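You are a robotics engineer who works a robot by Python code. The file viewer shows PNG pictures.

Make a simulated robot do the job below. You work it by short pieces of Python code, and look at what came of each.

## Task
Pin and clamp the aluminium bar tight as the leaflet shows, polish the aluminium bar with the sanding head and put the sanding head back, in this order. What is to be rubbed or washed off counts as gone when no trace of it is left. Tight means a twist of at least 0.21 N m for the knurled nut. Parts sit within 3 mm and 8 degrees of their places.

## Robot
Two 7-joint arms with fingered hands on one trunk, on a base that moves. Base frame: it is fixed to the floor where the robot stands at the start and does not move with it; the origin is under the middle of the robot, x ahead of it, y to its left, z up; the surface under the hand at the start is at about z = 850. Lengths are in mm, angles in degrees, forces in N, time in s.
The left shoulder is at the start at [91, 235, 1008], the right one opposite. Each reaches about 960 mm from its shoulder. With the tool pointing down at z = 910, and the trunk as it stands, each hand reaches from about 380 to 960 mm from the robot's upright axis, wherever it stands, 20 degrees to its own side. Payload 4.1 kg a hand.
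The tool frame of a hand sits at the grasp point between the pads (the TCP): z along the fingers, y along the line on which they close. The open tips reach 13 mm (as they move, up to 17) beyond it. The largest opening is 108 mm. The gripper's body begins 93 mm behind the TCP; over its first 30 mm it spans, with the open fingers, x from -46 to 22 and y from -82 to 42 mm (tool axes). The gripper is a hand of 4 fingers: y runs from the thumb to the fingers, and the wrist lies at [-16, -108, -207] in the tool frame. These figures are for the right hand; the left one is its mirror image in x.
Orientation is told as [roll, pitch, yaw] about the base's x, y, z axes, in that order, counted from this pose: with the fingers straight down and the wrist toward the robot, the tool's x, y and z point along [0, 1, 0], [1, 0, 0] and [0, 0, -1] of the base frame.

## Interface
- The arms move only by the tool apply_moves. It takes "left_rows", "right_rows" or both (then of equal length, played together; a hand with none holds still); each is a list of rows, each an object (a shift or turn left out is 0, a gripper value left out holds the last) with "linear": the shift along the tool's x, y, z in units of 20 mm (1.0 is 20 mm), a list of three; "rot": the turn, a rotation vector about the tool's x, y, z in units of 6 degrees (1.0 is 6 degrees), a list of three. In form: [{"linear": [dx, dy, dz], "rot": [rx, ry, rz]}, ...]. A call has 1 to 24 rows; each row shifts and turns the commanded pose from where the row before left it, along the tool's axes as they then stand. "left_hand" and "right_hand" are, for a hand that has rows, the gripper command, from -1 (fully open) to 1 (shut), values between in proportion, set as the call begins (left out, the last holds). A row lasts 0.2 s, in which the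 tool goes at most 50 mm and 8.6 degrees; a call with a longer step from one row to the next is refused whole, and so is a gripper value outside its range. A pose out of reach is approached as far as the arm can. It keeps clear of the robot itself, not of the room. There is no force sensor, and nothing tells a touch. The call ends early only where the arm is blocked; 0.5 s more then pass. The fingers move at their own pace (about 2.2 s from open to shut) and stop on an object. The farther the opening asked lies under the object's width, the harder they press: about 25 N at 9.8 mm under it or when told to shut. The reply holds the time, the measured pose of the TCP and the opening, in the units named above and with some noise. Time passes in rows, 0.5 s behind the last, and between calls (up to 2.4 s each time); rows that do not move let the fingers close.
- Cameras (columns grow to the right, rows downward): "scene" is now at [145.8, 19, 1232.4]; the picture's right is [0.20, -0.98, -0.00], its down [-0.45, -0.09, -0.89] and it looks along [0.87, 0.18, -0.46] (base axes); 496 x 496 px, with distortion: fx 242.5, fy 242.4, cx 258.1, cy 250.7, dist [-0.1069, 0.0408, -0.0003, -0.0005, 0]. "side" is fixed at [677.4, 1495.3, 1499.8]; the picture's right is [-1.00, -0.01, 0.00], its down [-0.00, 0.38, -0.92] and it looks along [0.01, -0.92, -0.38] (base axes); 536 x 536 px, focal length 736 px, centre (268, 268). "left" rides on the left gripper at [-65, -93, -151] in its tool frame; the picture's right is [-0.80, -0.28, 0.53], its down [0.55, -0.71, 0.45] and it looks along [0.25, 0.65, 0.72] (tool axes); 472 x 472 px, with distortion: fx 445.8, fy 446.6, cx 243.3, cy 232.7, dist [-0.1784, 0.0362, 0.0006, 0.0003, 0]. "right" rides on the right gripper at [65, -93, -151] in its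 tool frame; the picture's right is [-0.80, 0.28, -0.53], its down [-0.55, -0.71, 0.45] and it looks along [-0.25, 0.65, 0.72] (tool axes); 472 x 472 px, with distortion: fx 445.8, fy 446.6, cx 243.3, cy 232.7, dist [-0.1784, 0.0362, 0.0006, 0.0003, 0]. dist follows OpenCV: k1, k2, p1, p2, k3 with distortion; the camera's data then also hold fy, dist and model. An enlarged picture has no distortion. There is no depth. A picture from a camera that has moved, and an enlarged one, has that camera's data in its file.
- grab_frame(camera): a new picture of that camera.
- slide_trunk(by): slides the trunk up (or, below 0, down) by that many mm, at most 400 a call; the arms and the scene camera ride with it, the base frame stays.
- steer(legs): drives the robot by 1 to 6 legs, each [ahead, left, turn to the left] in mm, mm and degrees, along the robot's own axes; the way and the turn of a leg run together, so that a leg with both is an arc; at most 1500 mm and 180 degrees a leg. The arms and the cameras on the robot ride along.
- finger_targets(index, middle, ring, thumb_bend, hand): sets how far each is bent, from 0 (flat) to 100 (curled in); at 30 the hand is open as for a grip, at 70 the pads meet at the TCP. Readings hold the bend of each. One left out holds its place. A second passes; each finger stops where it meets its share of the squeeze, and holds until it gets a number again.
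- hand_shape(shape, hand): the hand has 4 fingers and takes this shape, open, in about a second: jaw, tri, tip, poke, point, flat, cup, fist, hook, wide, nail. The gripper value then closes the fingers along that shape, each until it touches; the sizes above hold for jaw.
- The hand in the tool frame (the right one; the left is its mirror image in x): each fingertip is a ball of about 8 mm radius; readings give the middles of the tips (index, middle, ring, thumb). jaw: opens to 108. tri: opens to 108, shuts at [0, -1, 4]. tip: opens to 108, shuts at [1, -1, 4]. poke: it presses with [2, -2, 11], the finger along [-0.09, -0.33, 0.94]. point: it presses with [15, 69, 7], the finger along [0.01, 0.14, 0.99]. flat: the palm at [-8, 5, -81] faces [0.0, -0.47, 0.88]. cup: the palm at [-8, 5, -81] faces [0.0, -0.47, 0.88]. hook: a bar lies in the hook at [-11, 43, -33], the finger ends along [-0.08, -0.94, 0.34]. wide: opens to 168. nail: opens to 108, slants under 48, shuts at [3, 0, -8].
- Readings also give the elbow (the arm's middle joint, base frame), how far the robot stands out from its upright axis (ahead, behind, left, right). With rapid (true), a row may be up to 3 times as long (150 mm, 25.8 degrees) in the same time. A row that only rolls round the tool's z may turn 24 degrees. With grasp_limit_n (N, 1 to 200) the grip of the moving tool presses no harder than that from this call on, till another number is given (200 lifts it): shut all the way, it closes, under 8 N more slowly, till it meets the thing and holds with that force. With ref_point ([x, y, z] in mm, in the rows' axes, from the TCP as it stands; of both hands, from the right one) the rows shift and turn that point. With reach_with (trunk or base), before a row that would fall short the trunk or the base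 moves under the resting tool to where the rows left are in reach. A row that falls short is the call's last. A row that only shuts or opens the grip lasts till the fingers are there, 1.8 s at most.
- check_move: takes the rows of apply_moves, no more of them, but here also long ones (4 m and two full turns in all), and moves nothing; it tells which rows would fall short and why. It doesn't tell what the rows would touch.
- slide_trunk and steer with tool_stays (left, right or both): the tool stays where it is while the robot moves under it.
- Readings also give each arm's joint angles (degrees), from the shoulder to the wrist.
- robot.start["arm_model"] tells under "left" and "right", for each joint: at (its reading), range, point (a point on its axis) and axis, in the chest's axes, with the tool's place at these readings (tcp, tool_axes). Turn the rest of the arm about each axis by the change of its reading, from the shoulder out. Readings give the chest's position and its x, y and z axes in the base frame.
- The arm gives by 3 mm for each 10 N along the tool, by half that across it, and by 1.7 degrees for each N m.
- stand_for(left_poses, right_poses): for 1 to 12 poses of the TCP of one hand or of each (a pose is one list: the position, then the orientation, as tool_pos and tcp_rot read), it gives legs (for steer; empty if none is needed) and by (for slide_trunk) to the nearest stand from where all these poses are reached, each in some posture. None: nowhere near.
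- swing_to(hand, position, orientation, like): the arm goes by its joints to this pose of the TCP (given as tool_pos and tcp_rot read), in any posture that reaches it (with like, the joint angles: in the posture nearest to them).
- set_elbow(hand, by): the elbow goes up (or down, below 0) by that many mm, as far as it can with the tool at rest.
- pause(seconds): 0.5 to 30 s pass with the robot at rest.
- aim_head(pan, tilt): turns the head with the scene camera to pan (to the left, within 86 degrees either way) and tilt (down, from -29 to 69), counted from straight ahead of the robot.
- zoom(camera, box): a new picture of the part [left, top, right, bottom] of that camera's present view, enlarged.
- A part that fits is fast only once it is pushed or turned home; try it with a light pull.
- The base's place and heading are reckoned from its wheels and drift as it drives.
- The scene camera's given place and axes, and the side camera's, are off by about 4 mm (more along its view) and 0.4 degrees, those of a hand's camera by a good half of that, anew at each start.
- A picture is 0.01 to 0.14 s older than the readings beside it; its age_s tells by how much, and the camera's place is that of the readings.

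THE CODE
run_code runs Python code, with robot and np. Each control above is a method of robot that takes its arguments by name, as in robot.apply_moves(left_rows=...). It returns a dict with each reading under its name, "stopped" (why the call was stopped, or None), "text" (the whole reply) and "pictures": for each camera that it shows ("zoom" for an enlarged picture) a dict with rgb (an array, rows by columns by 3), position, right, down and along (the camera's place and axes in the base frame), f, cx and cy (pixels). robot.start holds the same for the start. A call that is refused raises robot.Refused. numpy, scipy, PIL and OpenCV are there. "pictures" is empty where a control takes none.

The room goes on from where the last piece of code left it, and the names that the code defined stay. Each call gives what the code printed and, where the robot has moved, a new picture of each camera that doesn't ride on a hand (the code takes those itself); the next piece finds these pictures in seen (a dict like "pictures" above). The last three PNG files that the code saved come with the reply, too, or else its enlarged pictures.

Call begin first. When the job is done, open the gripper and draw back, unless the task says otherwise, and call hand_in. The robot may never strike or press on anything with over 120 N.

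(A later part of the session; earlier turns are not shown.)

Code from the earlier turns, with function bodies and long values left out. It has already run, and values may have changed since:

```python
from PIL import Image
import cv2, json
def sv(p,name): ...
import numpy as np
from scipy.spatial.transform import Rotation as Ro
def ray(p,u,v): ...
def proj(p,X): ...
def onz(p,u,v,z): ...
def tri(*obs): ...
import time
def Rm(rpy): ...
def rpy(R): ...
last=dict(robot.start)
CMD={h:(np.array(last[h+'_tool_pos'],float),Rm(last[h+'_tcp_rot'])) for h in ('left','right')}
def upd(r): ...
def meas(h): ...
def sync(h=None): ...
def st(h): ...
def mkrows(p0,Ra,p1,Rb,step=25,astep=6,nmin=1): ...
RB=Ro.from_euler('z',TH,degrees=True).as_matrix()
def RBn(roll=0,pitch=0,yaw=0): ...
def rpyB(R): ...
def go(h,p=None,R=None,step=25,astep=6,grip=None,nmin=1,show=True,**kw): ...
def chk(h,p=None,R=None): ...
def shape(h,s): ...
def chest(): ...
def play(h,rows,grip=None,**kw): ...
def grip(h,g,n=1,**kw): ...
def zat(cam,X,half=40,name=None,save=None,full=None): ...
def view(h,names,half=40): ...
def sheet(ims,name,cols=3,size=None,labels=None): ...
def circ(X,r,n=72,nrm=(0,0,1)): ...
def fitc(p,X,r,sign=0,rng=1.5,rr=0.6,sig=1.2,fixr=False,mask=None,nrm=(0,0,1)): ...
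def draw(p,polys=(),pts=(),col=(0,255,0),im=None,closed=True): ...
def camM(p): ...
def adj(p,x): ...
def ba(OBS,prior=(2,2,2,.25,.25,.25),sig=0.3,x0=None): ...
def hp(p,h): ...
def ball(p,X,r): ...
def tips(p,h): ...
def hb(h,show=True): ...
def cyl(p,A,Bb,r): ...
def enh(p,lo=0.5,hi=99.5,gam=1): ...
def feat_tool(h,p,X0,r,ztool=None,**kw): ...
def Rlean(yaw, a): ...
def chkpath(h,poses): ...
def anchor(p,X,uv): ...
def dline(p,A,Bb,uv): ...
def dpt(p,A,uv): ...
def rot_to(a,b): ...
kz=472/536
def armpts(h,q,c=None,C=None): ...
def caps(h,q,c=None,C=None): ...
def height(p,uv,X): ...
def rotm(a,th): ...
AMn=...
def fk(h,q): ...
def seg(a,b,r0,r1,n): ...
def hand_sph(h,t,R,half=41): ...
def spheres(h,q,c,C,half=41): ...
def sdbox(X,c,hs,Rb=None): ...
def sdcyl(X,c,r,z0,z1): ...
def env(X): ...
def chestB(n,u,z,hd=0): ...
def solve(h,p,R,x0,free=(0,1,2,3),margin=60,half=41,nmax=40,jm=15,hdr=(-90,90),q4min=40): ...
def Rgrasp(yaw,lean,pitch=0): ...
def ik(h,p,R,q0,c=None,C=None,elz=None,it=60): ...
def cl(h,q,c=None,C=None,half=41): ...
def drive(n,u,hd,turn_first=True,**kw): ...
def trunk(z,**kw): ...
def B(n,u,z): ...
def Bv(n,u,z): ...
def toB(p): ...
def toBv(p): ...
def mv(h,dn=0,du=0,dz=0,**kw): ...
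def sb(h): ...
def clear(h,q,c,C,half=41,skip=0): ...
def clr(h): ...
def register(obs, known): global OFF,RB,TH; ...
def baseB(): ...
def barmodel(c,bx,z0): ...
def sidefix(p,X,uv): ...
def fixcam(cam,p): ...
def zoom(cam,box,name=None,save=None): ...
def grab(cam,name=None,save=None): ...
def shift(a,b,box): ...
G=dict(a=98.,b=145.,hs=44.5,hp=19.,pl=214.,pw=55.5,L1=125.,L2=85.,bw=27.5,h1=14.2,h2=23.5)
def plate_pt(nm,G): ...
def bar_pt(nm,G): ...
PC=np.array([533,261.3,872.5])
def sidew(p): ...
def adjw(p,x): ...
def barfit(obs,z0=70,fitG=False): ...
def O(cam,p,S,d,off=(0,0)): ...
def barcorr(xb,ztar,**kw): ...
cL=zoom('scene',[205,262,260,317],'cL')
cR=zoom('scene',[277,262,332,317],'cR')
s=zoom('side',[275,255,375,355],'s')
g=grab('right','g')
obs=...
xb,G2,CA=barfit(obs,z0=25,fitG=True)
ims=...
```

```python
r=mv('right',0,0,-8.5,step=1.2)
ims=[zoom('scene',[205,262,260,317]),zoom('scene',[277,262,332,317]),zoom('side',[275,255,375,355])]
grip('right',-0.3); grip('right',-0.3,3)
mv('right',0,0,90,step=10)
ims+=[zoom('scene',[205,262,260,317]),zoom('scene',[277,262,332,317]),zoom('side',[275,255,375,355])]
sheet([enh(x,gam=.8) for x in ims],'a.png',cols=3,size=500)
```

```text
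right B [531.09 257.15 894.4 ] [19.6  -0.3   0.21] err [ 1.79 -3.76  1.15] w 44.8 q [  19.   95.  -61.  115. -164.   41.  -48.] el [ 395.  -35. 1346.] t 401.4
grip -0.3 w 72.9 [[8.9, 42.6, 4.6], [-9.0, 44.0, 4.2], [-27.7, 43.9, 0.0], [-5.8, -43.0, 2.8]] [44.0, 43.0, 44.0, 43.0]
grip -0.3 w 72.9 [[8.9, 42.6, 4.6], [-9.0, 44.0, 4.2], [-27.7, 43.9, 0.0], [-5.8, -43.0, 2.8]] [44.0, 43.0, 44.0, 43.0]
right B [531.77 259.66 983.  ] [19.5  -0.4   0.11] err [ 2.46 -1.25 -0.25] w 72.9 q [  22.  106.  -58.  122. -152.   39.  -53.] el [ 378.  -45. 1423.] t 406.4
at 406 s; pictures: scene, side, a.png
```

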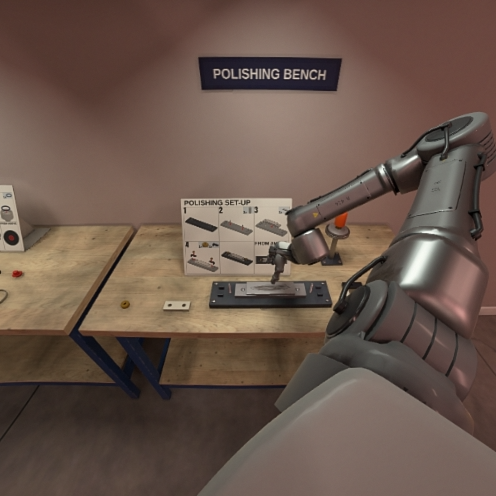

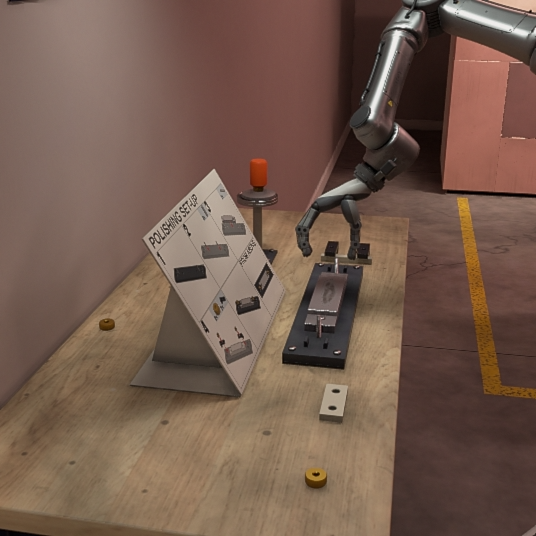

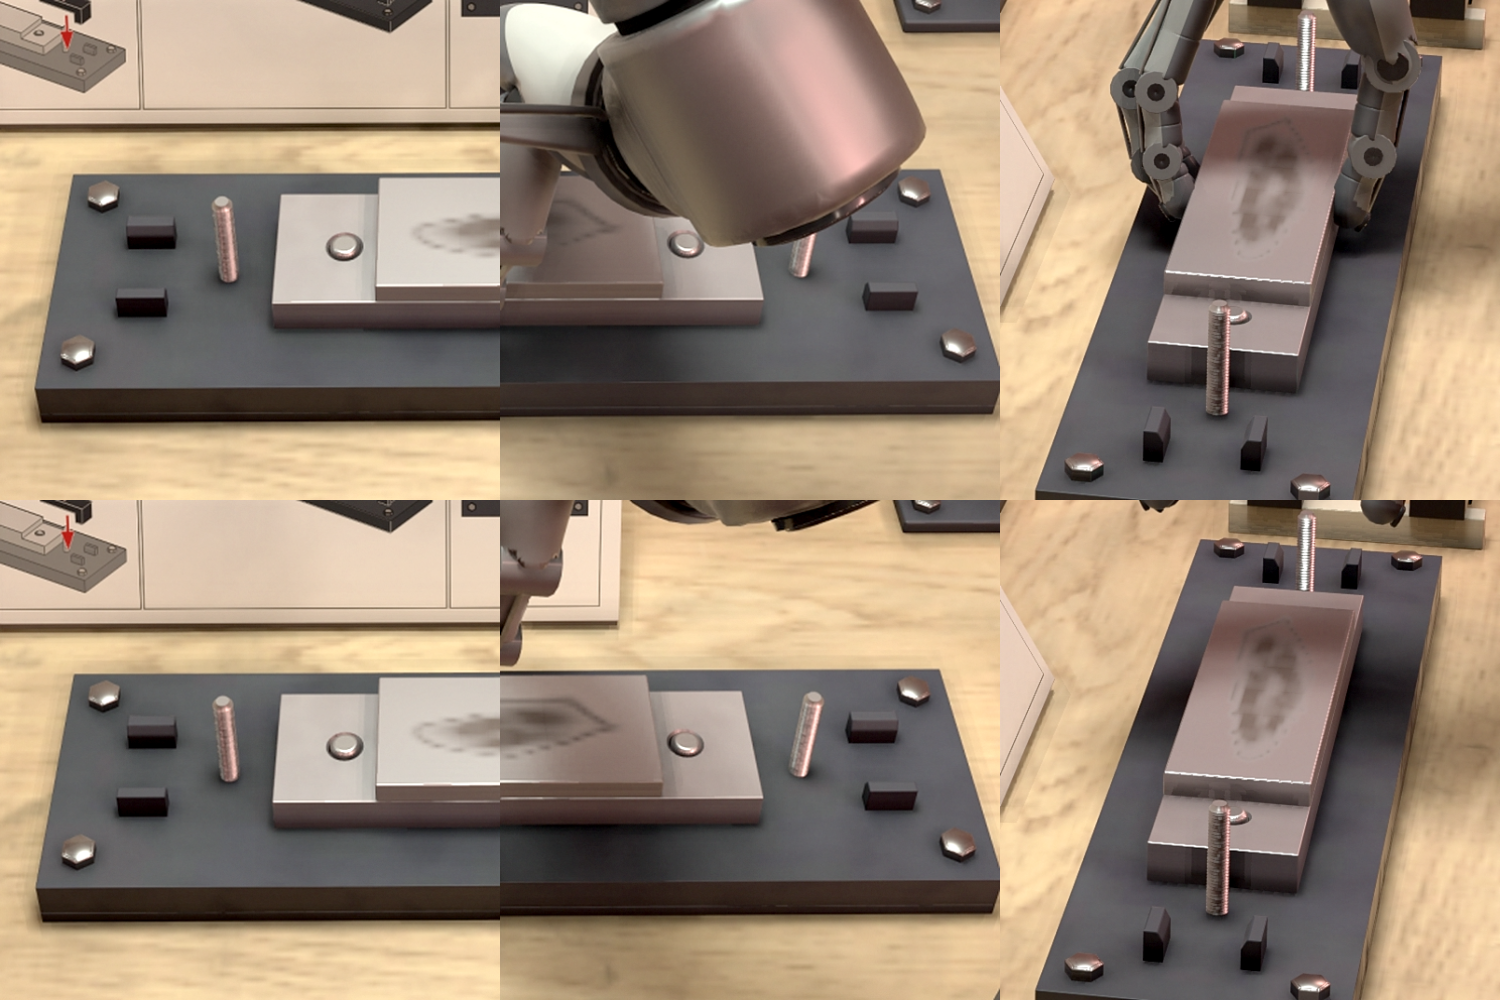

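```python
def ikc(h,p,R,q0,c,C,it=25,jm=3):
    # IK with a pull away from joint limits in the null space
    q=np.array(q0,float); rng=AMn[h]['rng']; mid=rng.mean(1); hw=(rng[:,1]-rng[:,0])/2
    for i in range(it):
        t,Rr,pts,ax=armpts(h,q,c,C)
        e=np.r_[p-t,Ro.from_matrix(R@Rr.T).as_rotvec()*300]
        J=np.vstack([np.cross(ax,t-pts).T,ax.T*300]); Ji=J.T@np.linalg.inv(J@J.T+10**2*np.eye(6))
        x=(q-mid)/hw; g=-np.sign(x)*np.abs(x)**7*0.1*(i<it-6)
        dq=Ji@e+(np.eye(7)-Ji@J)@g; m=np.abs(dq).max()+1e-9
        q=np.clip(q+np.degrees(dq)*min(1,0.2/m),rng[:,0]+jm,rng[:,1]-jm)
    t,Rr,pts,ax=armpts(h,q,c,C)
    return q,np.linalg.norm(np.r_[p-t,Ro.from_matrix(R@Rr.T).as_rotvec()*300])
def yawrange(h,pos,stand,q0,y0,verbose=False):
    c,C=chestB(*stand); p=B(*pos); q,e=ikc(h,p,RBn(0,0,y0),q0,c,C,60)
    if e>2: return None
    out=[]
    for sg in (-1,1):
        y=y0; qq=q.copy()
        while abs(y-y0)<300:
            q2,e=ikc(h,p,RBn(0,0,y+sg*10),qq,c,C,14); d=cl(h,q2,c,C,25)
            if e>2 or min(v[0] for v in d.values())<15: break
            qq=q2; y+=sg*10
            if verbose and y%30==0: print(y,np.round(qq),np.round(toB(armpts(h,qq,c,C)[2][3])),min(v[0] for v in d.values()))
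        out.append(y)
    return out
qR=[60,60,-60,110,-50,80,-90]; qL=[60,60,-60,110,50,-80,80]
t0=time.time()
for stand in [(-130,300,1200,0),(-130,150,1200,0),(-130,400,1200,0),(-100,300,1200,30),(-100,200,1200,50),(-130,300,1330,0),(-50,200,1300,30),(-130,600,1200,-20),(-100,500,1200,-45)]:
    print(stand,'R@L',yawrange('right',(533,406,905),stand,qR,stand[3]+20),'R@R',yawrange('right',(533,117,905),stand,qR,stand[3]+10),'L@L',yawrange('left',(533,406,905),stand,qL,stand[3]-20),'L@R',yawrange('left',(533,117,905),stand,qL,stand[3]-20))
print(time.time()-t0)
```

```text
(-130, 300, 1200, 0) R@L [-80, 50] R@R [-290, 30] L@L [-220, 90] L@R [-110, 60]
(-130, 150, 1200, 0) R@L [-20, 40] R@R [-130, 40] L@L [-210, 100] L@R [-150, 120]
(-130, 400, 1200, 0) R@L [-120, 40] R@R [-290, 20] L@L [-160, 100] L@R [-90, 10]
(-100, 300, 1200, 30) R@L [-250, 60] R@R [-190, 40] L@L [-100, 90] L@R None
(-100, 200, 1200, 50) R@L [-230, 70] R@R None L@L [-50, 50] L@R None
(-130, 300, 1330, 0) R@L [-60, 40] R@R [-150, 30] L@L [-160, 60] L@R [-100, 40]
(-50, 200, 1300, 30) R@L [-250, 70] R@R [-190, 60] L@L [-120, 90] L@R [-90, 10]
(-130, 600, 1200, -20) R@L [-110, 20] R@R [-110, -10] L@L [-170, 90] L@R None
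(-100, 500, 1200, -45) R@L [-25, 15] R@R [-75, -5] L@L [-275, 45] L@R [-175, 75]
10.1893630027771
at 406 s; pictures: none, as the robot has not moved
```

```python
for stand in [(-110,290,1220,25)]:
    print(yawrange('right',(533,406,905),stand,qR,30,True)); print(yawrange('right',(533,117,905),stand,qR,10,True)); print(yawrange('right',(485,-40,880),stand,qR,0),yawrange('right',(560,-40,880),stand,qR,0))
go('right',B(520,262,1200),RBn(0,0,10),step=25)
drive(-110,290,25)
trunk(1220); sb('right'); sb('left')
upd(robot.aim_head(pan=-30,tilt=45))
```

```text
0 [  77.   50.  -82.  101. -131.   80.  -81.] [ 450.   78. 1226.] 78
-30 [  84.   42.  -89.   91. -120.   92.  -56.] [ 451.  141. 1243.] 77
-60 [  89.   35.  -98.   76. -102.   97.  -36.] [ 444.  193. 1256.] 82
-90 [  90.   30. -105.   61.  -83.  100.  -20.] [ 436.  225. 1253.] 89
-120 [  89.   28. -108.   49.  -66.  103.   -4.] [ 434.  233. 1237.] 56
-150 [  85.   30. -108.   43.  -51.  102.   17.] [ 438.  215. 1220.] 46
-180 [  82.   37. -104.   48.  -42.   92.   42.] [ 447.  169. 1211.] 27
-210 [ 78.  46. -98.  59. -38.  75.  68.] [ 451.  104. 1210.] 26
-240 [ 75.  54. -95.  74. -40.  53.  94.] [ 445.   44. 1217.] 44
-270 [  80.   60. -103.   87.  -49.   28.  129.] [ 439.   16. 1252.] 76
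60 [  77.   62.  -90.   95. -103.   33. -157.] [ 437.    6. 1248.] 68
[-270, 60]
0 [  45.   91.  -60.  119. -132.   61.  -99.] [ 315. -181. 1253.] 93
-30 [  50.   82.  -61.  117. -132.   87.  -73.] [ 351. -146. 1225.] 100
-60 [  60.   76.  -71.  108. -122.  101.  -48.] [ 387. -101. 1224.] 111
-90 [  71.   71.  -85.   96. -105.  103.  -25.] [ 410.  -60. 1245.] 96
-120 [ 77.  69. -97.  84. -85. 100.  -7.] [ 421.  -37. 1259.] 70
-150 [  77.   69. -102.   75.  -67.   97.   10.] [ 420.  -38. 1258.] 63
-180 [  73.   72. -101.   71.  -53.   92.   29.] [ 409.  -62. 1250.] 31
30 [  45.   96.  -67.  112. -115.   32. -140.] [ 293. -195. 1277.] 93
[-190, 40]
[-300, 20] [-100, 10]
right B [ 523.19  259.09 1200.  ] [-0.1   0.1  10.11] err [ 3.19 -2.91  0.  ] w 72.9 q [  32.  126.  -41.  121.  -99.   53. -109.] el [ 297.  -59. 1537.] t 408.7
base [-111.33  286.12   25.51] []
chest [-107.35  290.38 1217.3 ]
right B [ 507.97    3.53 1088.5 ] [ -0.2    0.2  -14.29] err [0. 0. 0.] w 72.9 q [  32.  126.  -41.  121.  -99.   53. -109.] el [ 173. -196. 1430.] t 413.5
left B [ 271.94  814.05 1266.3 ] [ 0.1  -0.1  25.61] err [0. 0. 0.] w 20.8 q [ 87.  88. -54. 126.  86. -84.  61.] el [-132.  905. 1354.] t 413.5
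at 415 s; pictures: scene, side
```

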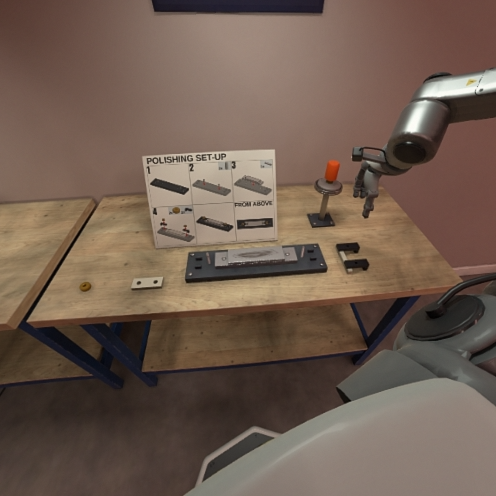

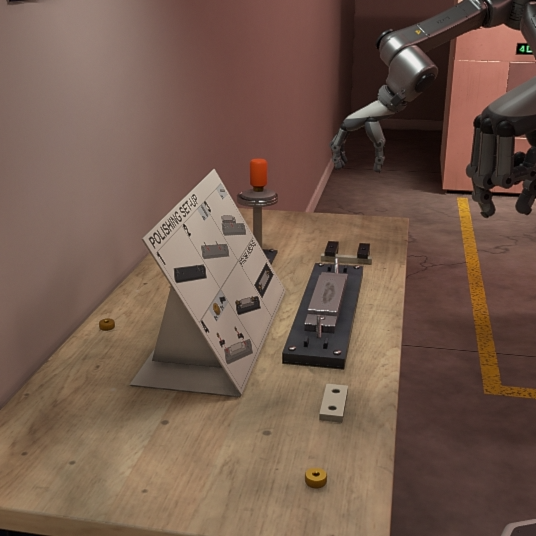

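```python
F={'studL':B(533,405.8,916.5),'studR':B(533,116.8,916.5),'pinL':B(533,359.4,891),'pinR':B(533,163.2,891),'clN':B(487,-44,878),'clF':B(562,-44,878)}
V=[]
for n,u,z,yw in [(470,-70,990,0),(470,20,1000,-70),(470,90,1010,0),(500,200,1010,-90),(470,340,1010,0),(520,440,1020,-90)]:
    r=go('right',B(n,u,z),RBn(0,0,yw),step=25,astep=7); view('right',F,half=45)
    if r.get('bad'): break
sheet([v['full'] for v in V],'a.png',cols=3,size=400)
ims=[(v['z'][k],f'{i} {k}') for i,v in enumerate(V) for k in v['z']]
sheet([a for a,b in ims],'b.png',cols=6,size=236,labels=[b for a,b in ims])
```

```text
right B [471.33 -71.9  990.4 ] [0.   0.1  0.11] err [ 1.33 -1.9   0.4 ] w 72.9 q [  27.  131.  -64.  120. -110.   19. -118.] el [ 158. -191. 1444.] t 416.9
0 cam in tool [  62.15  -89.08 -154.24] in cmd [  60.08  -87.59 -154.79] ['clN', 'clF']
right B [ 471.32   19.57 1000.8 ] [  0.1    0.2  -69.79] err [ 1.32 -0.43  0.8 ] w 72.9 q [  44.   97.  -47.  123. -111.  106.  -47.] el [ 302. -188. 1288.] t 419.7
1 cam in tool [  62.15  -87.51 -152.37] in cmd [  62.67  -86.35 -153.59] ['clN', 'clF']
right B [ 470.5    87.91 1008.4 ] [ 0.2   0.1  -0.29] err [ 0.5  -2.09 -1.6 ] w 72.9 q [  39.  111.  -47.  133. -118.   59. -100.] el [ 241. -209. 1357.] t 423.0
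2 cam in tool [  63.51  -89.85 -155.81] in cmd [  61.34  -88.75 -154.59] ['studR', 'pinR', 'clN', 'clF']
right B [ 500.66  199.49 1010.8 ] [  0.2   -0.2  -89.99] err [ 0.66 -0.51  0.8 ] w 72.9 q [ 81.  68. -81. 102. -94. 115. -16.] el [ 430.  -14. 1287.] t 426.2
3 cam in tool [  63.79  -86.83 -154.89] in cmd [  63.9   -86.87 -155.61] ['studR', 'pinR', 'clN', 'clF']
right B [ 471.81  338.75 1009.9 ] [-0.2  -0.3   0.11] err [ 1.81 -1.25 -0.1 ] w 72.9 q [  98.   65.  -95.  123. -118.   81.  -72.] el [ 427.   27. 1357.] t 429.4
4 cam in tool [  63.28  -90.74 -154.02] in cmd [  62.39  -89.85 -153.22] ['studL', 'studR', 'pinL', 'pinR']
right B [ 520.33  438.22 1019.2 ] [ -0.     0.1  -89.59] err [ 0.33 -1.78 -0.8 ] w 72.9 q [ 105.   32. -111.   66.  -71.  104.  -20.] el [ 422.  241. 1348.] t 433.2
5 cam in tool [  63.5   -89.46 -156.15] in cmd [  63.19  -87.85 -155.5 ] ['studL', 'studR', 'pinL', 'pinR', 'clN', 'clF']
at 433 s; pictures: scene, side, a.png, b.png
```

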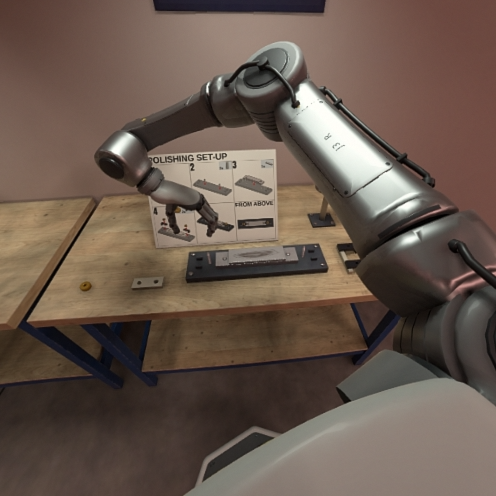

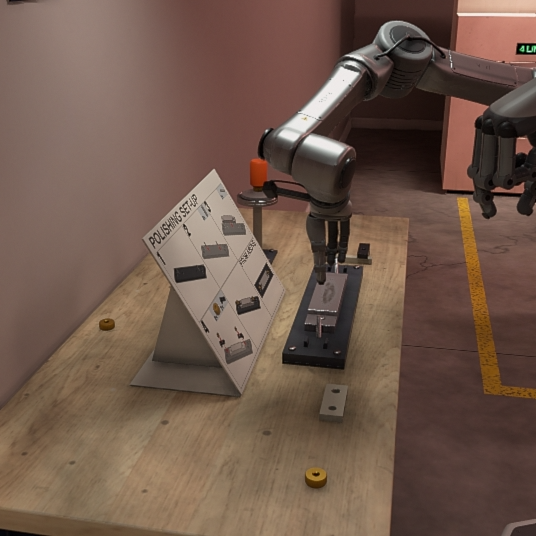

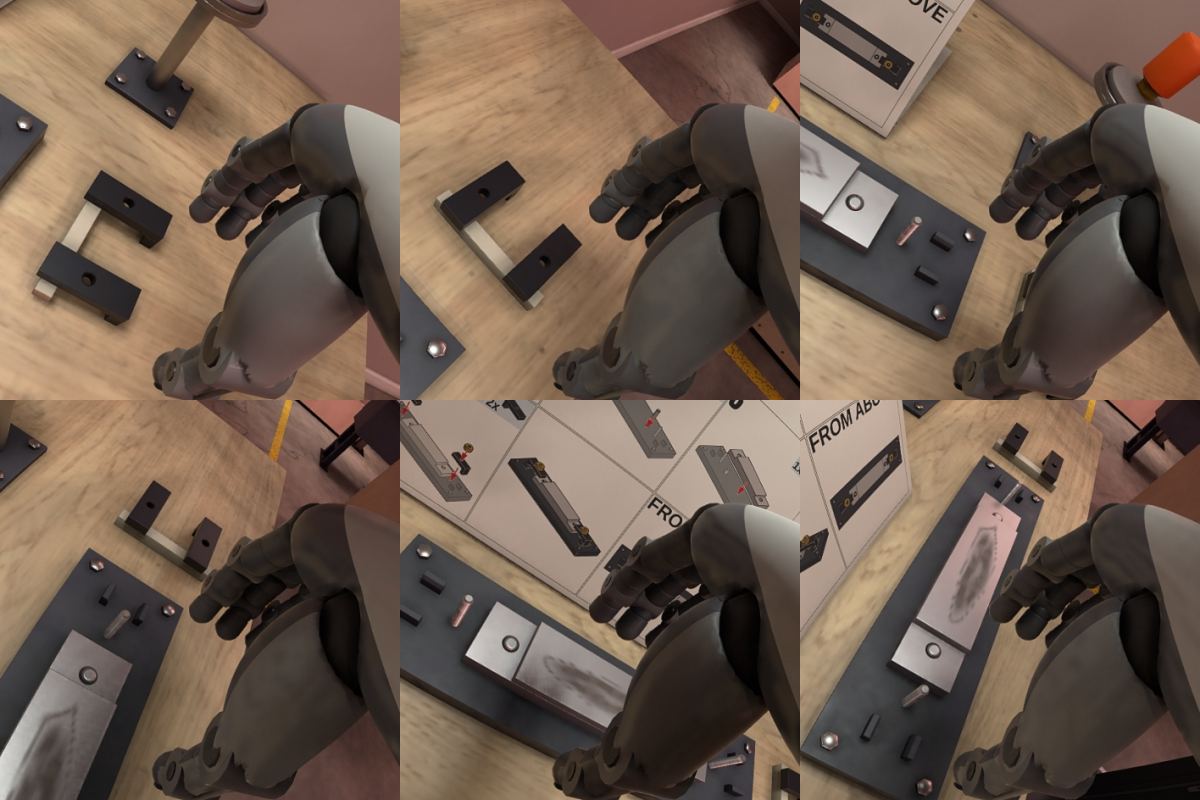

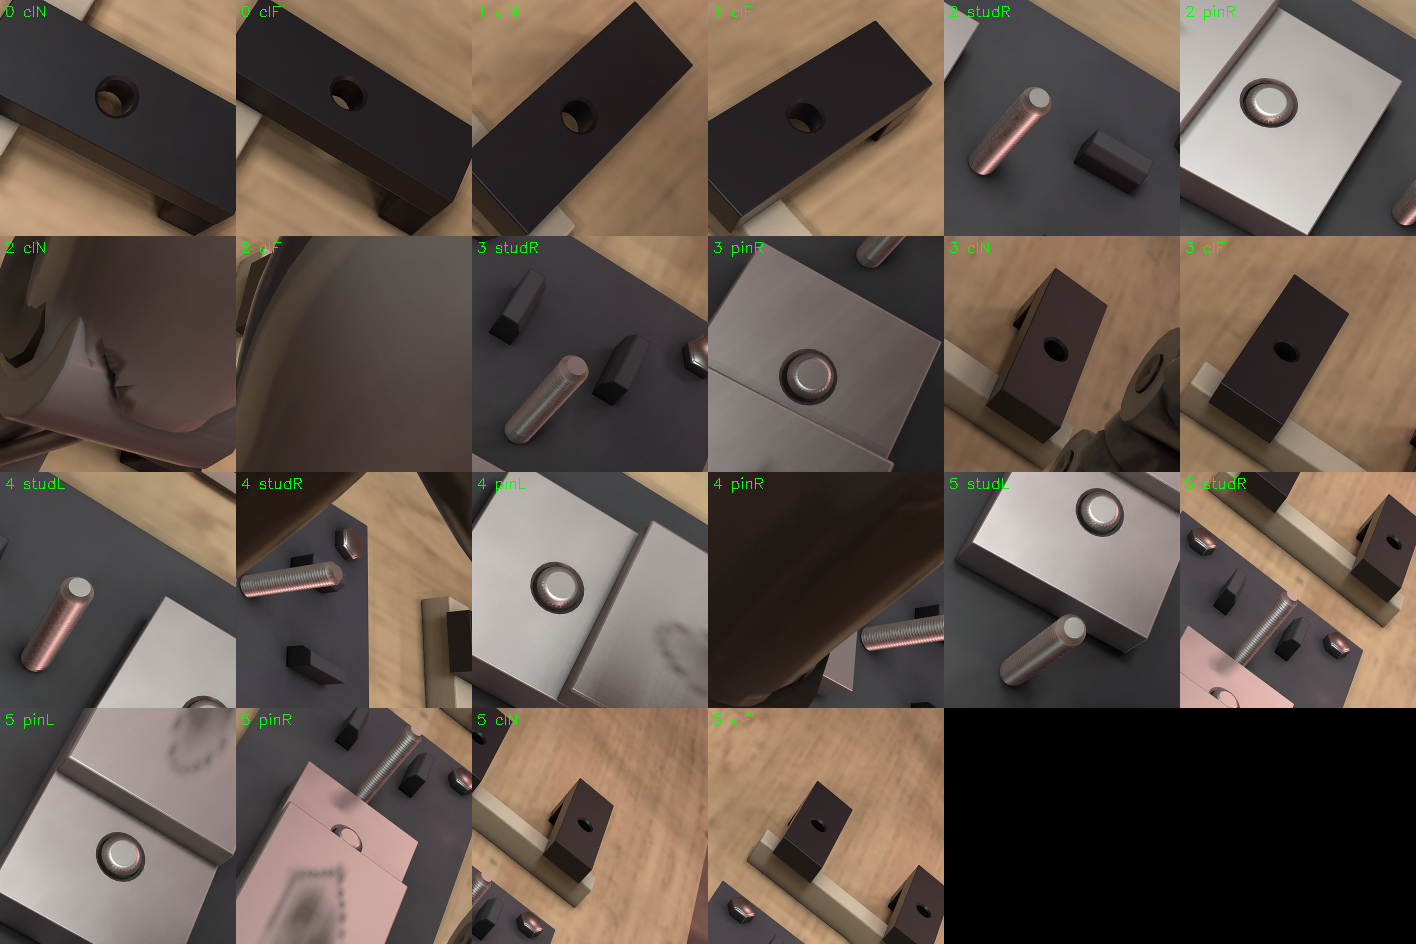

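```python
man={'clN':{0:(117,96),1:(107,117),3:(112,113),5:(113,117)},'clF':{0:(112,93),1:(98,117),3:(106,115),5:(110,117)},
'studR':{2:(94,98),3:(106,131),4:(101,103),5:(112,124)},'pinR':{2:(91,101),3:(104,138)},'studL':{4:(79,115),5:(130,156)},'pinL':{4:(88,113),5:(123,146)}}
OB=[(k,i,V[i]['z'][k],2.*np.array(uv)) for k,d in man.items() for i,uv in d.items()]
for k,d in man.items():
    X,res=tri(*[(V[i]['z'][k],2*u,2*v) for i,(u,v) in d.items()]); print(k,toB(X),res); F[k]=X
mx,out=ba(OB,prior=(.7,.7,2,.2,.2,.2),sig=0.6)
```

```text
clN [490.32 -40.2  880.5 ] [0.45 1.7  1.22 0.66]
clF [566.64 -38.33 880.02] [0.33 1.8  1.12 0.95]
studR [533.66 123.85 917.94] [1.27 0.65 0.86 1.11]
pinR [533.1  171.61 890.74] [0.92 0.92]
studL [526.29 414.46 917.78] [0.07 0.07]
pinL [528.5  367.65 891.39] [0.03 0.03]
mount [-0.11 -0.45  1.4  -0.05  0.14  0.02] sd [0.61 0.57 0.9  0.08 0.12 0.09]
rms 0.5101488122582967
clN 0 [-0.88  0.33]
clN 1 [ 0.09 -1.35]
clN 3 [0.16 0.75]
clN 5 [-0.1 -0.4]
clF 0 [-0.61  0.35]
clF 1 [-0.24 -1.55]
clF 3 [0.36 0.67]
clF 5 [0.11 0.07]
studR 2 [0.56 0.06]
studR 3 [-0.    0.68]
studR 4 [ 0.43 -0.27]
studR 5 [-0.12  0.39]
pinR 2 [ 0.6  -0.07]
pinR 3 [0.07 0.64]
studL 4 [-0.34  0.  ]
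studL 5 [-0.01 -0.35]
pinL 4 [-0.23  0.01]
pinL 5 [ 0.01 -0.24]
clF [565.84 -38.68 880.82] [0.41 0.54 1.7 ]
clN [489.93 -40.34 881.39] [0.4  0.54 1.77]
pinL [528.33 367.46 893.2 ] [0.48 0.55 1.8 ]
pinR [532.86 170.99 892.48] [0.47 0.47 1.74]
studL [526.25 413.86 919.21] [0.48 0.47 1.61]
studR [533.39 123.88 918.78] [0.4  0.51 1.52]
at 433 s; pictures: none, as the robot has not moved
```

```python
register([F[k] for k in ('studL','studR','pinL','pinR')],[(533,405.9,0),(533,116.7,0),(533,359.4,0),(533,163.2,0)])
print(toB(F['clN']),toB(F['clF']),baseB())
g=V[0]['full']; k=472/400
print('near',[toB(onz(g,u*k,v*k,880)).round(1).tolist() for u,v in [(57,241),(37,274),(127,321),(141,290)]])
print('far',[toB(onz(g,u*k,v*k,880)).round(1).tolist() for u,v in [(101,171),(85,196),(160,238),(172,215)]])
p=V[2]['z']['studR']; print('guide far top',[toB(onz(p,2*u,2*v,885)) for u,v in [(155,131),(208,164)]])
r=go('right',B(470,-60,1000),RBn(0,0,0),step=25,astep=7)
z=zoom('right',[30,180,230,380],'z'); sv(enh(z,gam=.6),'a.png') if False else Image.fromarray(cv2.resize(enh(z,gam=.6),(944,944),interpolation=cv2.INTER_CUBIC)).save('a.png')
Image.fromarray(enh(zoom('side',[310,225,380,295]),gam=.6)).save('b.png')
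```

```text
TH -11.087883794693136 OFF [-2.24 -6.81  0.  ] res [[-0.5, 0.5], [-0.3, -1.0], [0.5, 0.2], [0.3, 0.3]]
[485.28 -47.21 880.5 ] [561.62 -47.23 880.02] [-108.49  293.84   24.09]
near [[498.0, -13.9, 880.0], [468.9, -14.0, 880.0], [470.3, -86.5, 880.0], [497.3, -87.2, 880.0]]
far [[573.1, -13.8, 880.0], [543.6, -13.8, 880.0], [546.9, -84.8, 880.0], [574.0, -86.6, 880.0]]
guide far top [array([552.72,  92.9 , 885.  ]), array([552.19,  74.52, 885.  ])]
right B [ 471.81  -62.72 1000.  ] [ 0.5  -0.2  -0.11] err [ 1.81 -2.72  0.  ] w 72.9 q [ 105.  133. -120.  120. -110.   46. -140.] el [  97. -255. 1301.] t 437.7
at 438 s; pictures: scene, side, a.png, b.png
```

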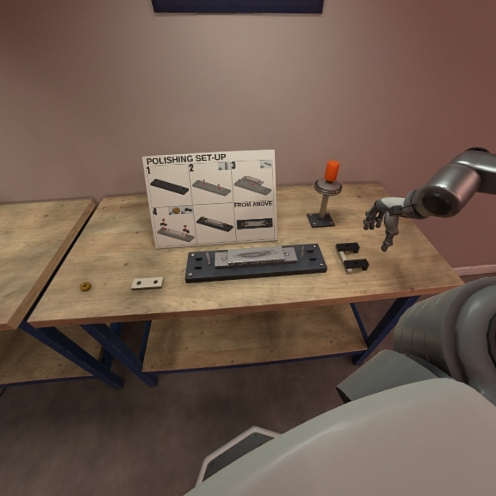

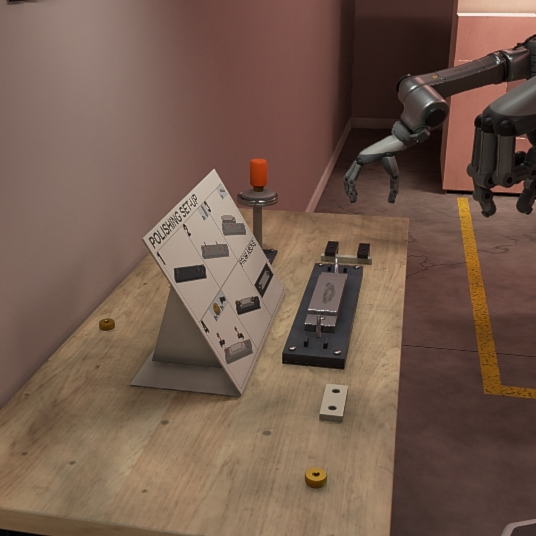

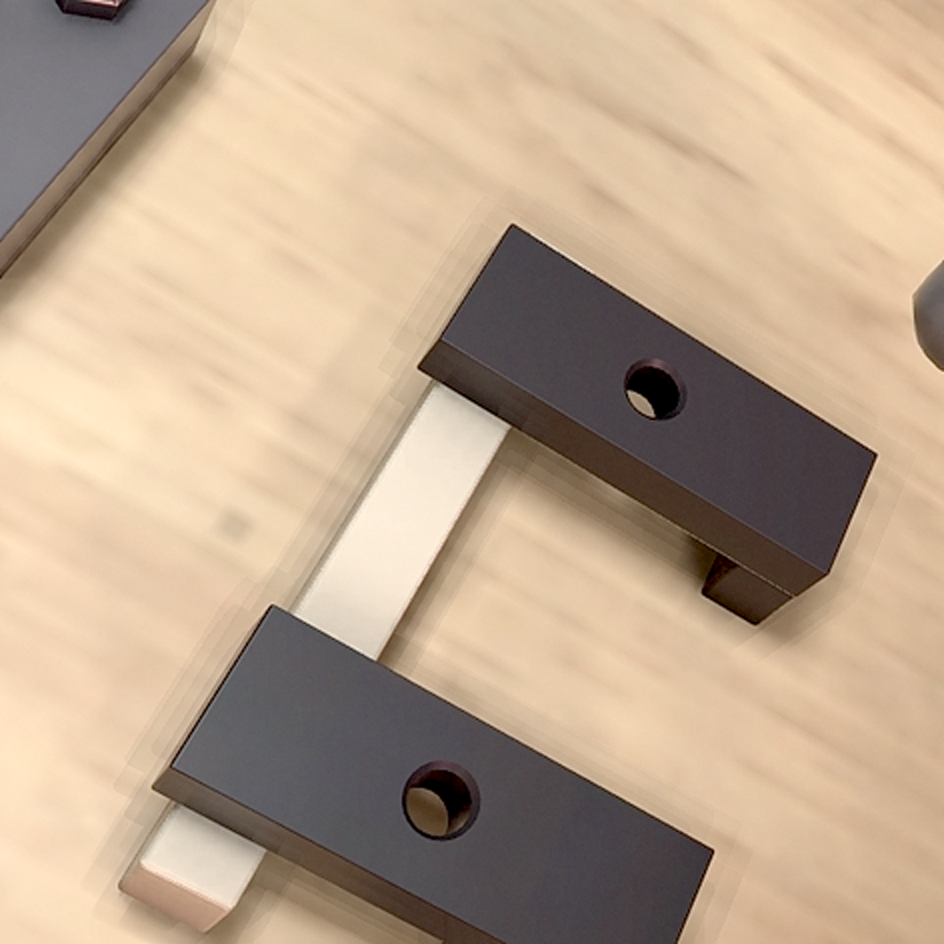

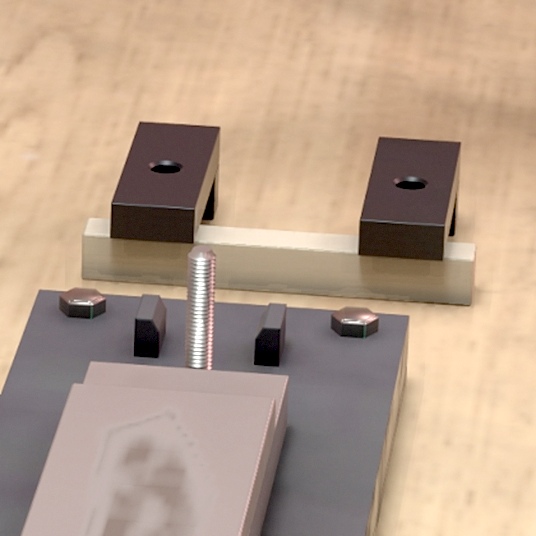

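```python
print([toB(onz(z,u/2,v/2,879)).round(1).tolist() for u,v in [(272,605),(172,766),(713,851),(441,800),(513,225),(441,340),(828,572),(877,456),(655,389)]])
shape('right','tri'); grip('right',0.2); grip('right',0.2,3)
offR=Bv(1.3,-2,0)
go('right',B(484.5,-47-4.5,930)-offR,RBn(0,0,0),step=12)
go('right',B(484.5,-47-4.5,895)-offR,RBn(0,0,0),step=6)
z=zoom('right',[120,230,300,410],'z'); t,R=hp(z,'right')
sheet([draw(z,[ball(z,X,7.5) for X in tips(z,'right')],im=enh(z,gam=.6)),enh(zoom('side',[325,205,395,275]),gam=.6)],'a.png',cols=2,size=600)
```

```text
[[497.4, -13.1, 879.0], [471.7, -13.2, 879.0], [497.3, -86.9, 879.0], [484.6, -47.0, 879.0], [573.9, -13.2, 879.0], [548.0, -13.3, 879.0], [548.7, -86.9, 879.0], [573.7, -87.1, 879.0], [561.3, -46.9, 879.0]]
[[8.8, 58.6, 5.8], [-9.2, 62.3, 3.4], [-27.2, -7.5, -54.7], [-7.5, -60.4, 1.5]] 107.7 [31.0, 30.0, 92.0, 30.0]
grip 0.2 w 43.8 [[8.7, 29.3, 4.3], [-9.6, 28.9, 3.9], [-26.7, -6.7, -60.2], [-2.1, -29.4, 3.1]] [54.0, 54.0, 95.0, 53.0]
grip 0.2 w 43.8 [[8.7, 29.3, 4.3], [-9.6, 28.9, 3.9], [-26.7, -6.7, -60.2], [-2.1, -29.4, 3.1]] [54.0, 54.0, 95.0, 53.0]
right B [483.6  -52.16 930.7 ] [-0.1   0.1   0.29] err [ 0.4  -2.66  0.7 ] w 43.8 q [  98.  122. -127.  119. -125.   35. -120.] el [ 162. -240. 1333.] t 443.7
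right B [484.07 -50.94 895.5 ] [-0.1   0.1   0.29] err [ 0.87 -1.44  0.5 ] w 43.8 q [  92.  116. -127.  119. -135.   32. -107.] el [ 192. -225. 1336.] t 445.2
at 445 s; pictures: scene, side, a.png
```

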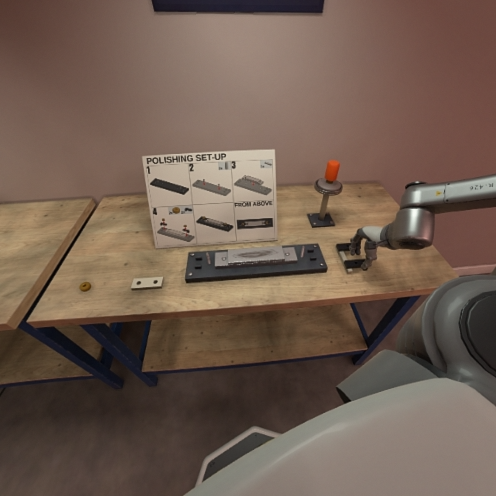

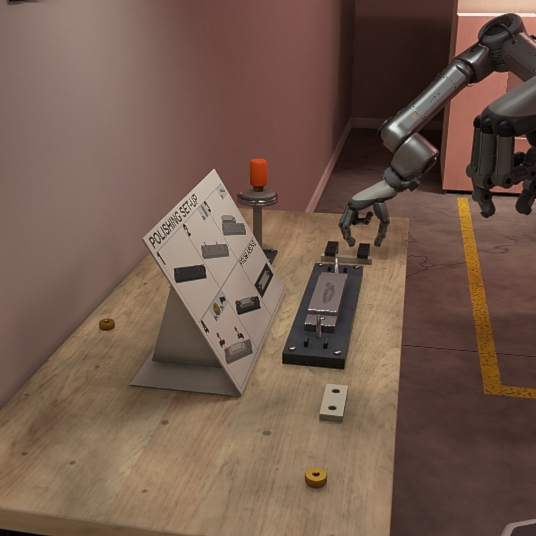

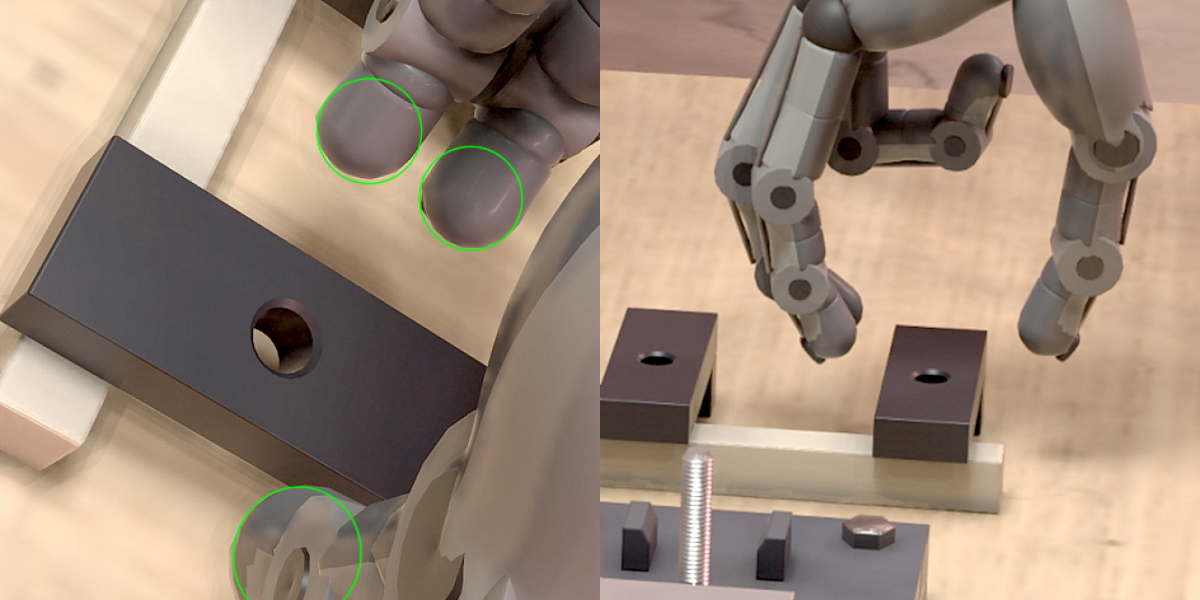

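```python
mv('right',0.4,0,-19,step=3)
grip('right',1.0,grasp_limit_n=12); grip('right',1.0,3)
z1=zoom('right',[120,210,300,390]); s1=zoom('side',[325,205,395,275])
mv('right',0,0,12,step=2); print(last['right_fingertips'])
z2=zoom('right',[120,210,300,390],'z'); s2=zoom('side',[325,205,395,275])
sheet([enh(x,gam=.6) for x in (z1,s1,z2,s2)],'a.png',cols=2,size=536)
```

```text
right B [486.11 -51.46 875.8 ] [-0.1   0.1   0.39] err [ 2.51 -1.96 -0.2 ] w 43.8 q [  88.  112. -126.  118. -142.   31.  -98.] el [ 218. -220. 1340.] t 446.9
grip 1.0 w 22.8 [[9.2, 17.1, 4.0], [-8.6, 17.3, 3.8], [-27.1, -7.6, -63.9], [-0.6, -21.7, 3.6]] [64.0, 63.0, 98.0, 60.0]
grip 1.0 w 21.5 [[9.0, 16.7, 4.0], [-8.6, 17.3, 3.8], [-26.5, -5.3, -71.5], [-0.6, -21.7, 3.6]] [63.0, 63.0, 100.0, 61.0]
right B [485.04 -50.65 887.1 ] [0.   0.   0.29] err [ 1.44 -1.15 -0.9 ] w 21.4 q [  88.  114. -125.  119. -138.   31. -103.] el [ 202. -225. 1337.] t 451.4
[[9.0, 16.7, 4.0], [-8.6, 17.3, 3.8], [-26.5, -5.3, -71.5], [-0.6, -21.7, 3.6]]
at 451 s; pictures: scene, side, a.png
```

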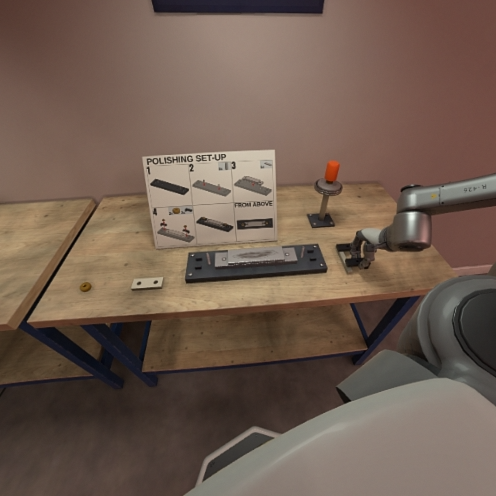

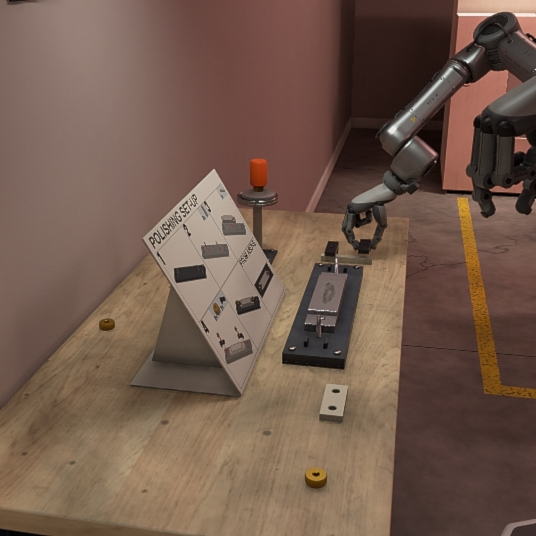

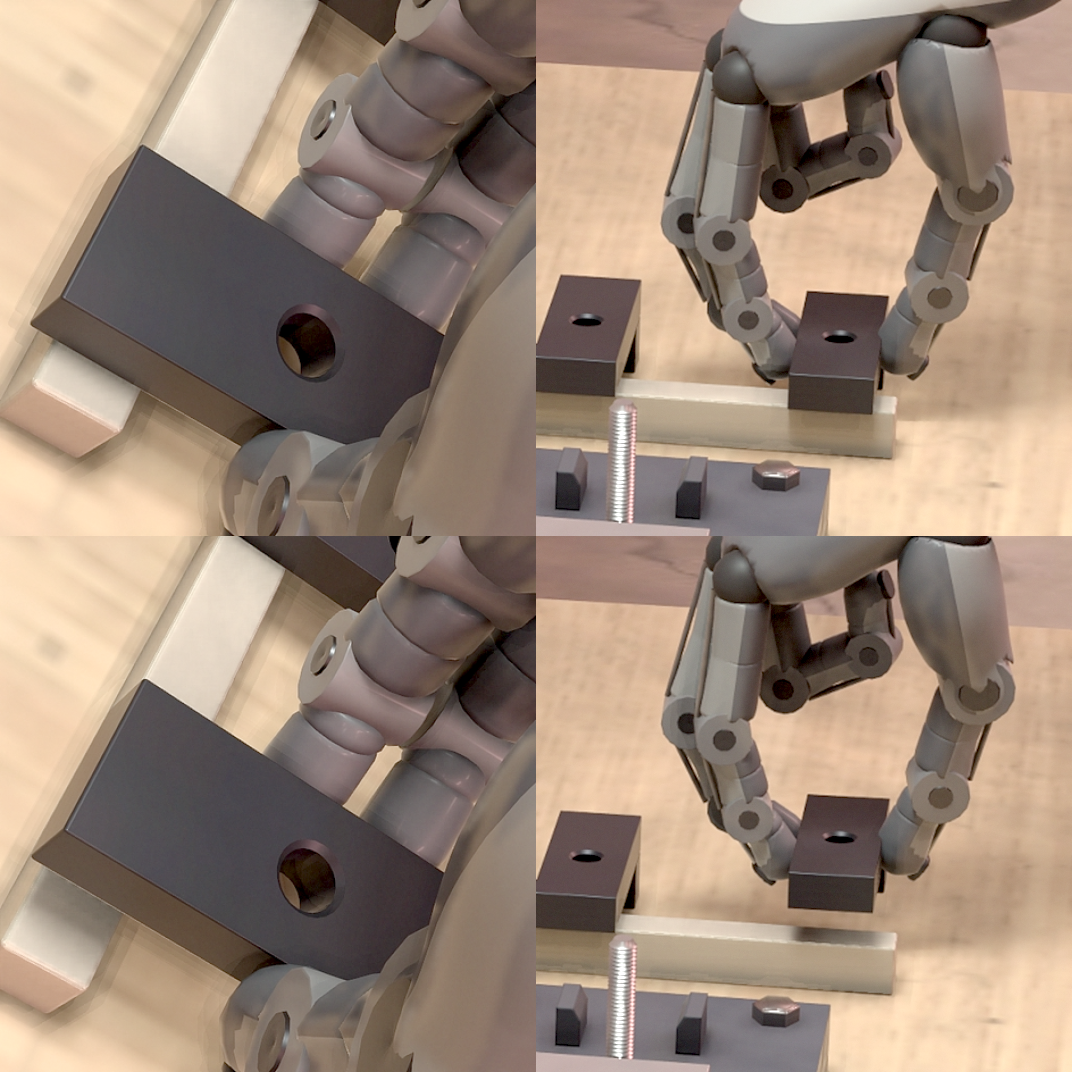

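```python
def intool(h,p,uv,zt):
    t,R=hp(p,h); o,w=ray(p,*uv); ot=R.T@(o-t); wt=R.T@w; return ot+wt*(zt-ot[2])/wt[2]
ht=intool('right',z2,np.array([311,881-536])*kz,-2.5); c1=intool('right',z2,np.array([145,679-536])*kz,-2.5); c2=intool('right',z2,np.array([445,872-536])*kz,-2.5)
print(ht,c1,c2,np.degrees(np.arctan2(*(c1-c2)[1::-1])))
mv('right',0,0,75,step=10,show=False)
R1=RBn(0,0,-0.3)
pt=B(533,116.7,0)-R1@[ht[0],ht[1],0]-Bv(1.5,-1.5,0)
go('right',[pt[0],pt[1],962],R1,step=12)
go('right',[pt[0],pt[1],935],R1,step=6)
z=zoom('right',[100,200,300,400],'z'); s=zoom('side',[300,215,370,285],'s'); c=zat('scene',B(533,117,915),26,'c')
sheet([enh(x,gam=.6) for x in (z,s,c)],'a.png',cols=3,size=536)
```

```text
[ 4.28 -2.29 -2.5 ] [38.39 11.33 -2.5 ] [-15.6   10.94  -2.5 ] 0.4131957520516653
right B [533.82 113.8  963.3 ] [-0.1   0.3  -0.31] err [ 0.05 -0.11  1.3 ] w 20.3 q [  90.   97. -105.  122. -125.   55.  -96.] el [ 305. -169. 1344.] t 457.0
right B [534.7  111.93 935.  ] [ 0.    0.3  -0.31] err [ 0.93 -1.98 -0.  ] w 21.1 q [  86.   95. -105.  121. -130.   53.  -92.] el [ 317. -157. 1334.] t 458.5
at 459 s; pictures: scene, side, a.png
```

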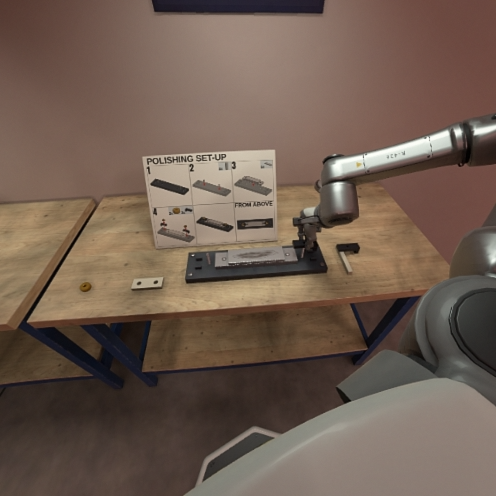

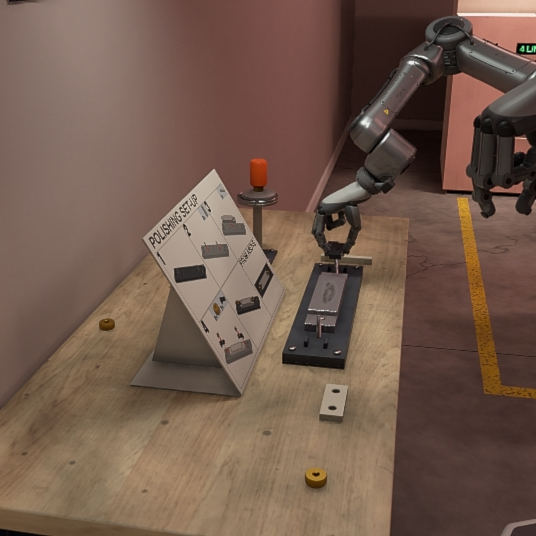

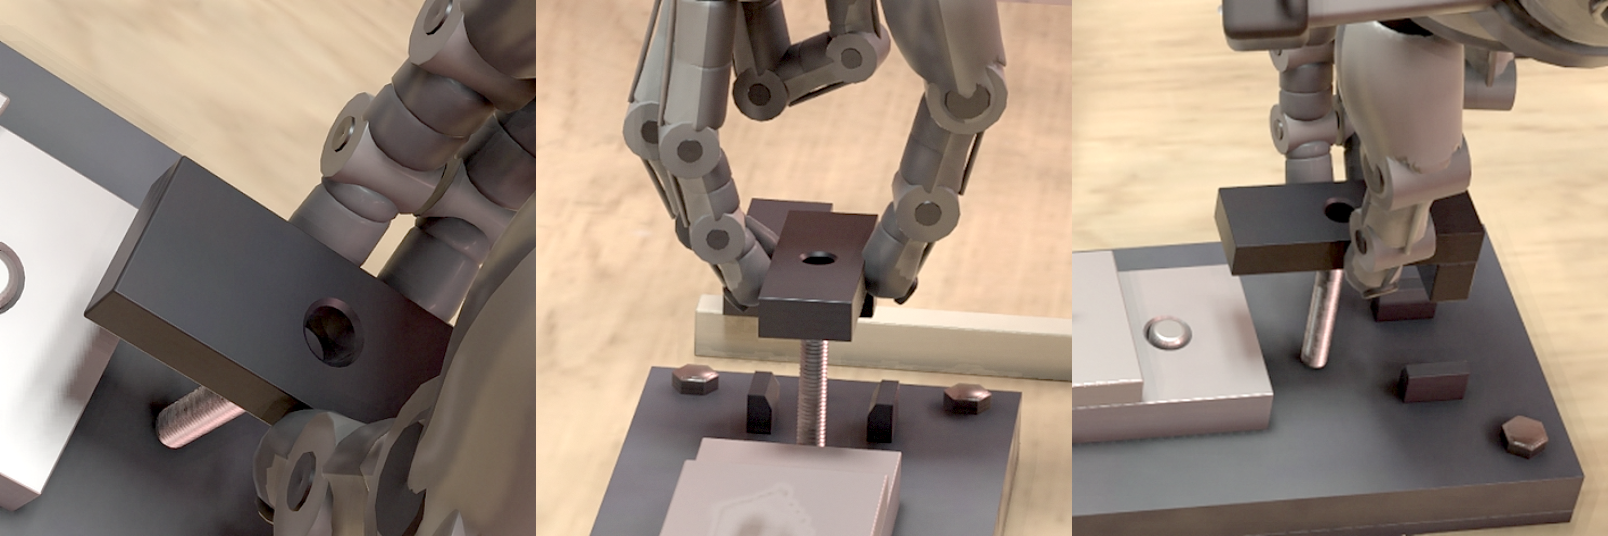

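```python
ims=[]
for dz in (-14,-12,-10.5):
    r=mv('right',0,0,dz,step=2); print(last['right_fingertips'])
    ims+=[zoom('side',[300,220,370,290]),zat('scene',B(533,117,905),26)]
    if r.get('bad') or abs(meas('right')[0][2]-CMD['right'][0][2])>3: break
sheet([enh(x,gam=.6) for x in ims[0::2]+ims[1::2]],'a.png',cols=3,size=500)
```

```text
right B [534.71 111.84 921.4 ] [ 0.    0.2  -0.31] err [ 0.95 -2.07  0.4 ] w 21.0 q [  88.   94. -109.  121. -132.   52.  -89.] el [ 322. -152. 1330.] t 460.4
[[9.6, 17.1, 5.1], [-8.6, 17.3, 3.8], [-26.5, -5.3, -71.5], [-1.2, -19.9, 3.2]]
right B [533.21 113.27 909.3 ] [ 0.    0.3  -0.31] err [-0.56 -0.64  0.3 ] w 21.5 q [  86.   92. -109.  120. -134.   52.  -88.] el [ 329. -149. 1328.] t 462.1
[[9.6, 17.1, 5.1], [-8.6, 17.3, 3.8], [-26.5, -5.3, -71.5], [-0.8, -21.1, 3.3]]
right B [536.19 113.14 899.  ] [ 0.    0.2  -0.31] err [ 2.42 -0.77  0.5 ] w 21.5 q [  85.   91. -109.  120. -136.   52.  -86.] el [ 335. -146. 1321.] t 463.8
[[9.6, 17.1, 5.1], [-8.6, 17.3, 3.8], [-26.5, -5.3, -71.5], [-0.8, -21.1, 3.3]]
at 464 s; pictures: scene, side, a.png
```

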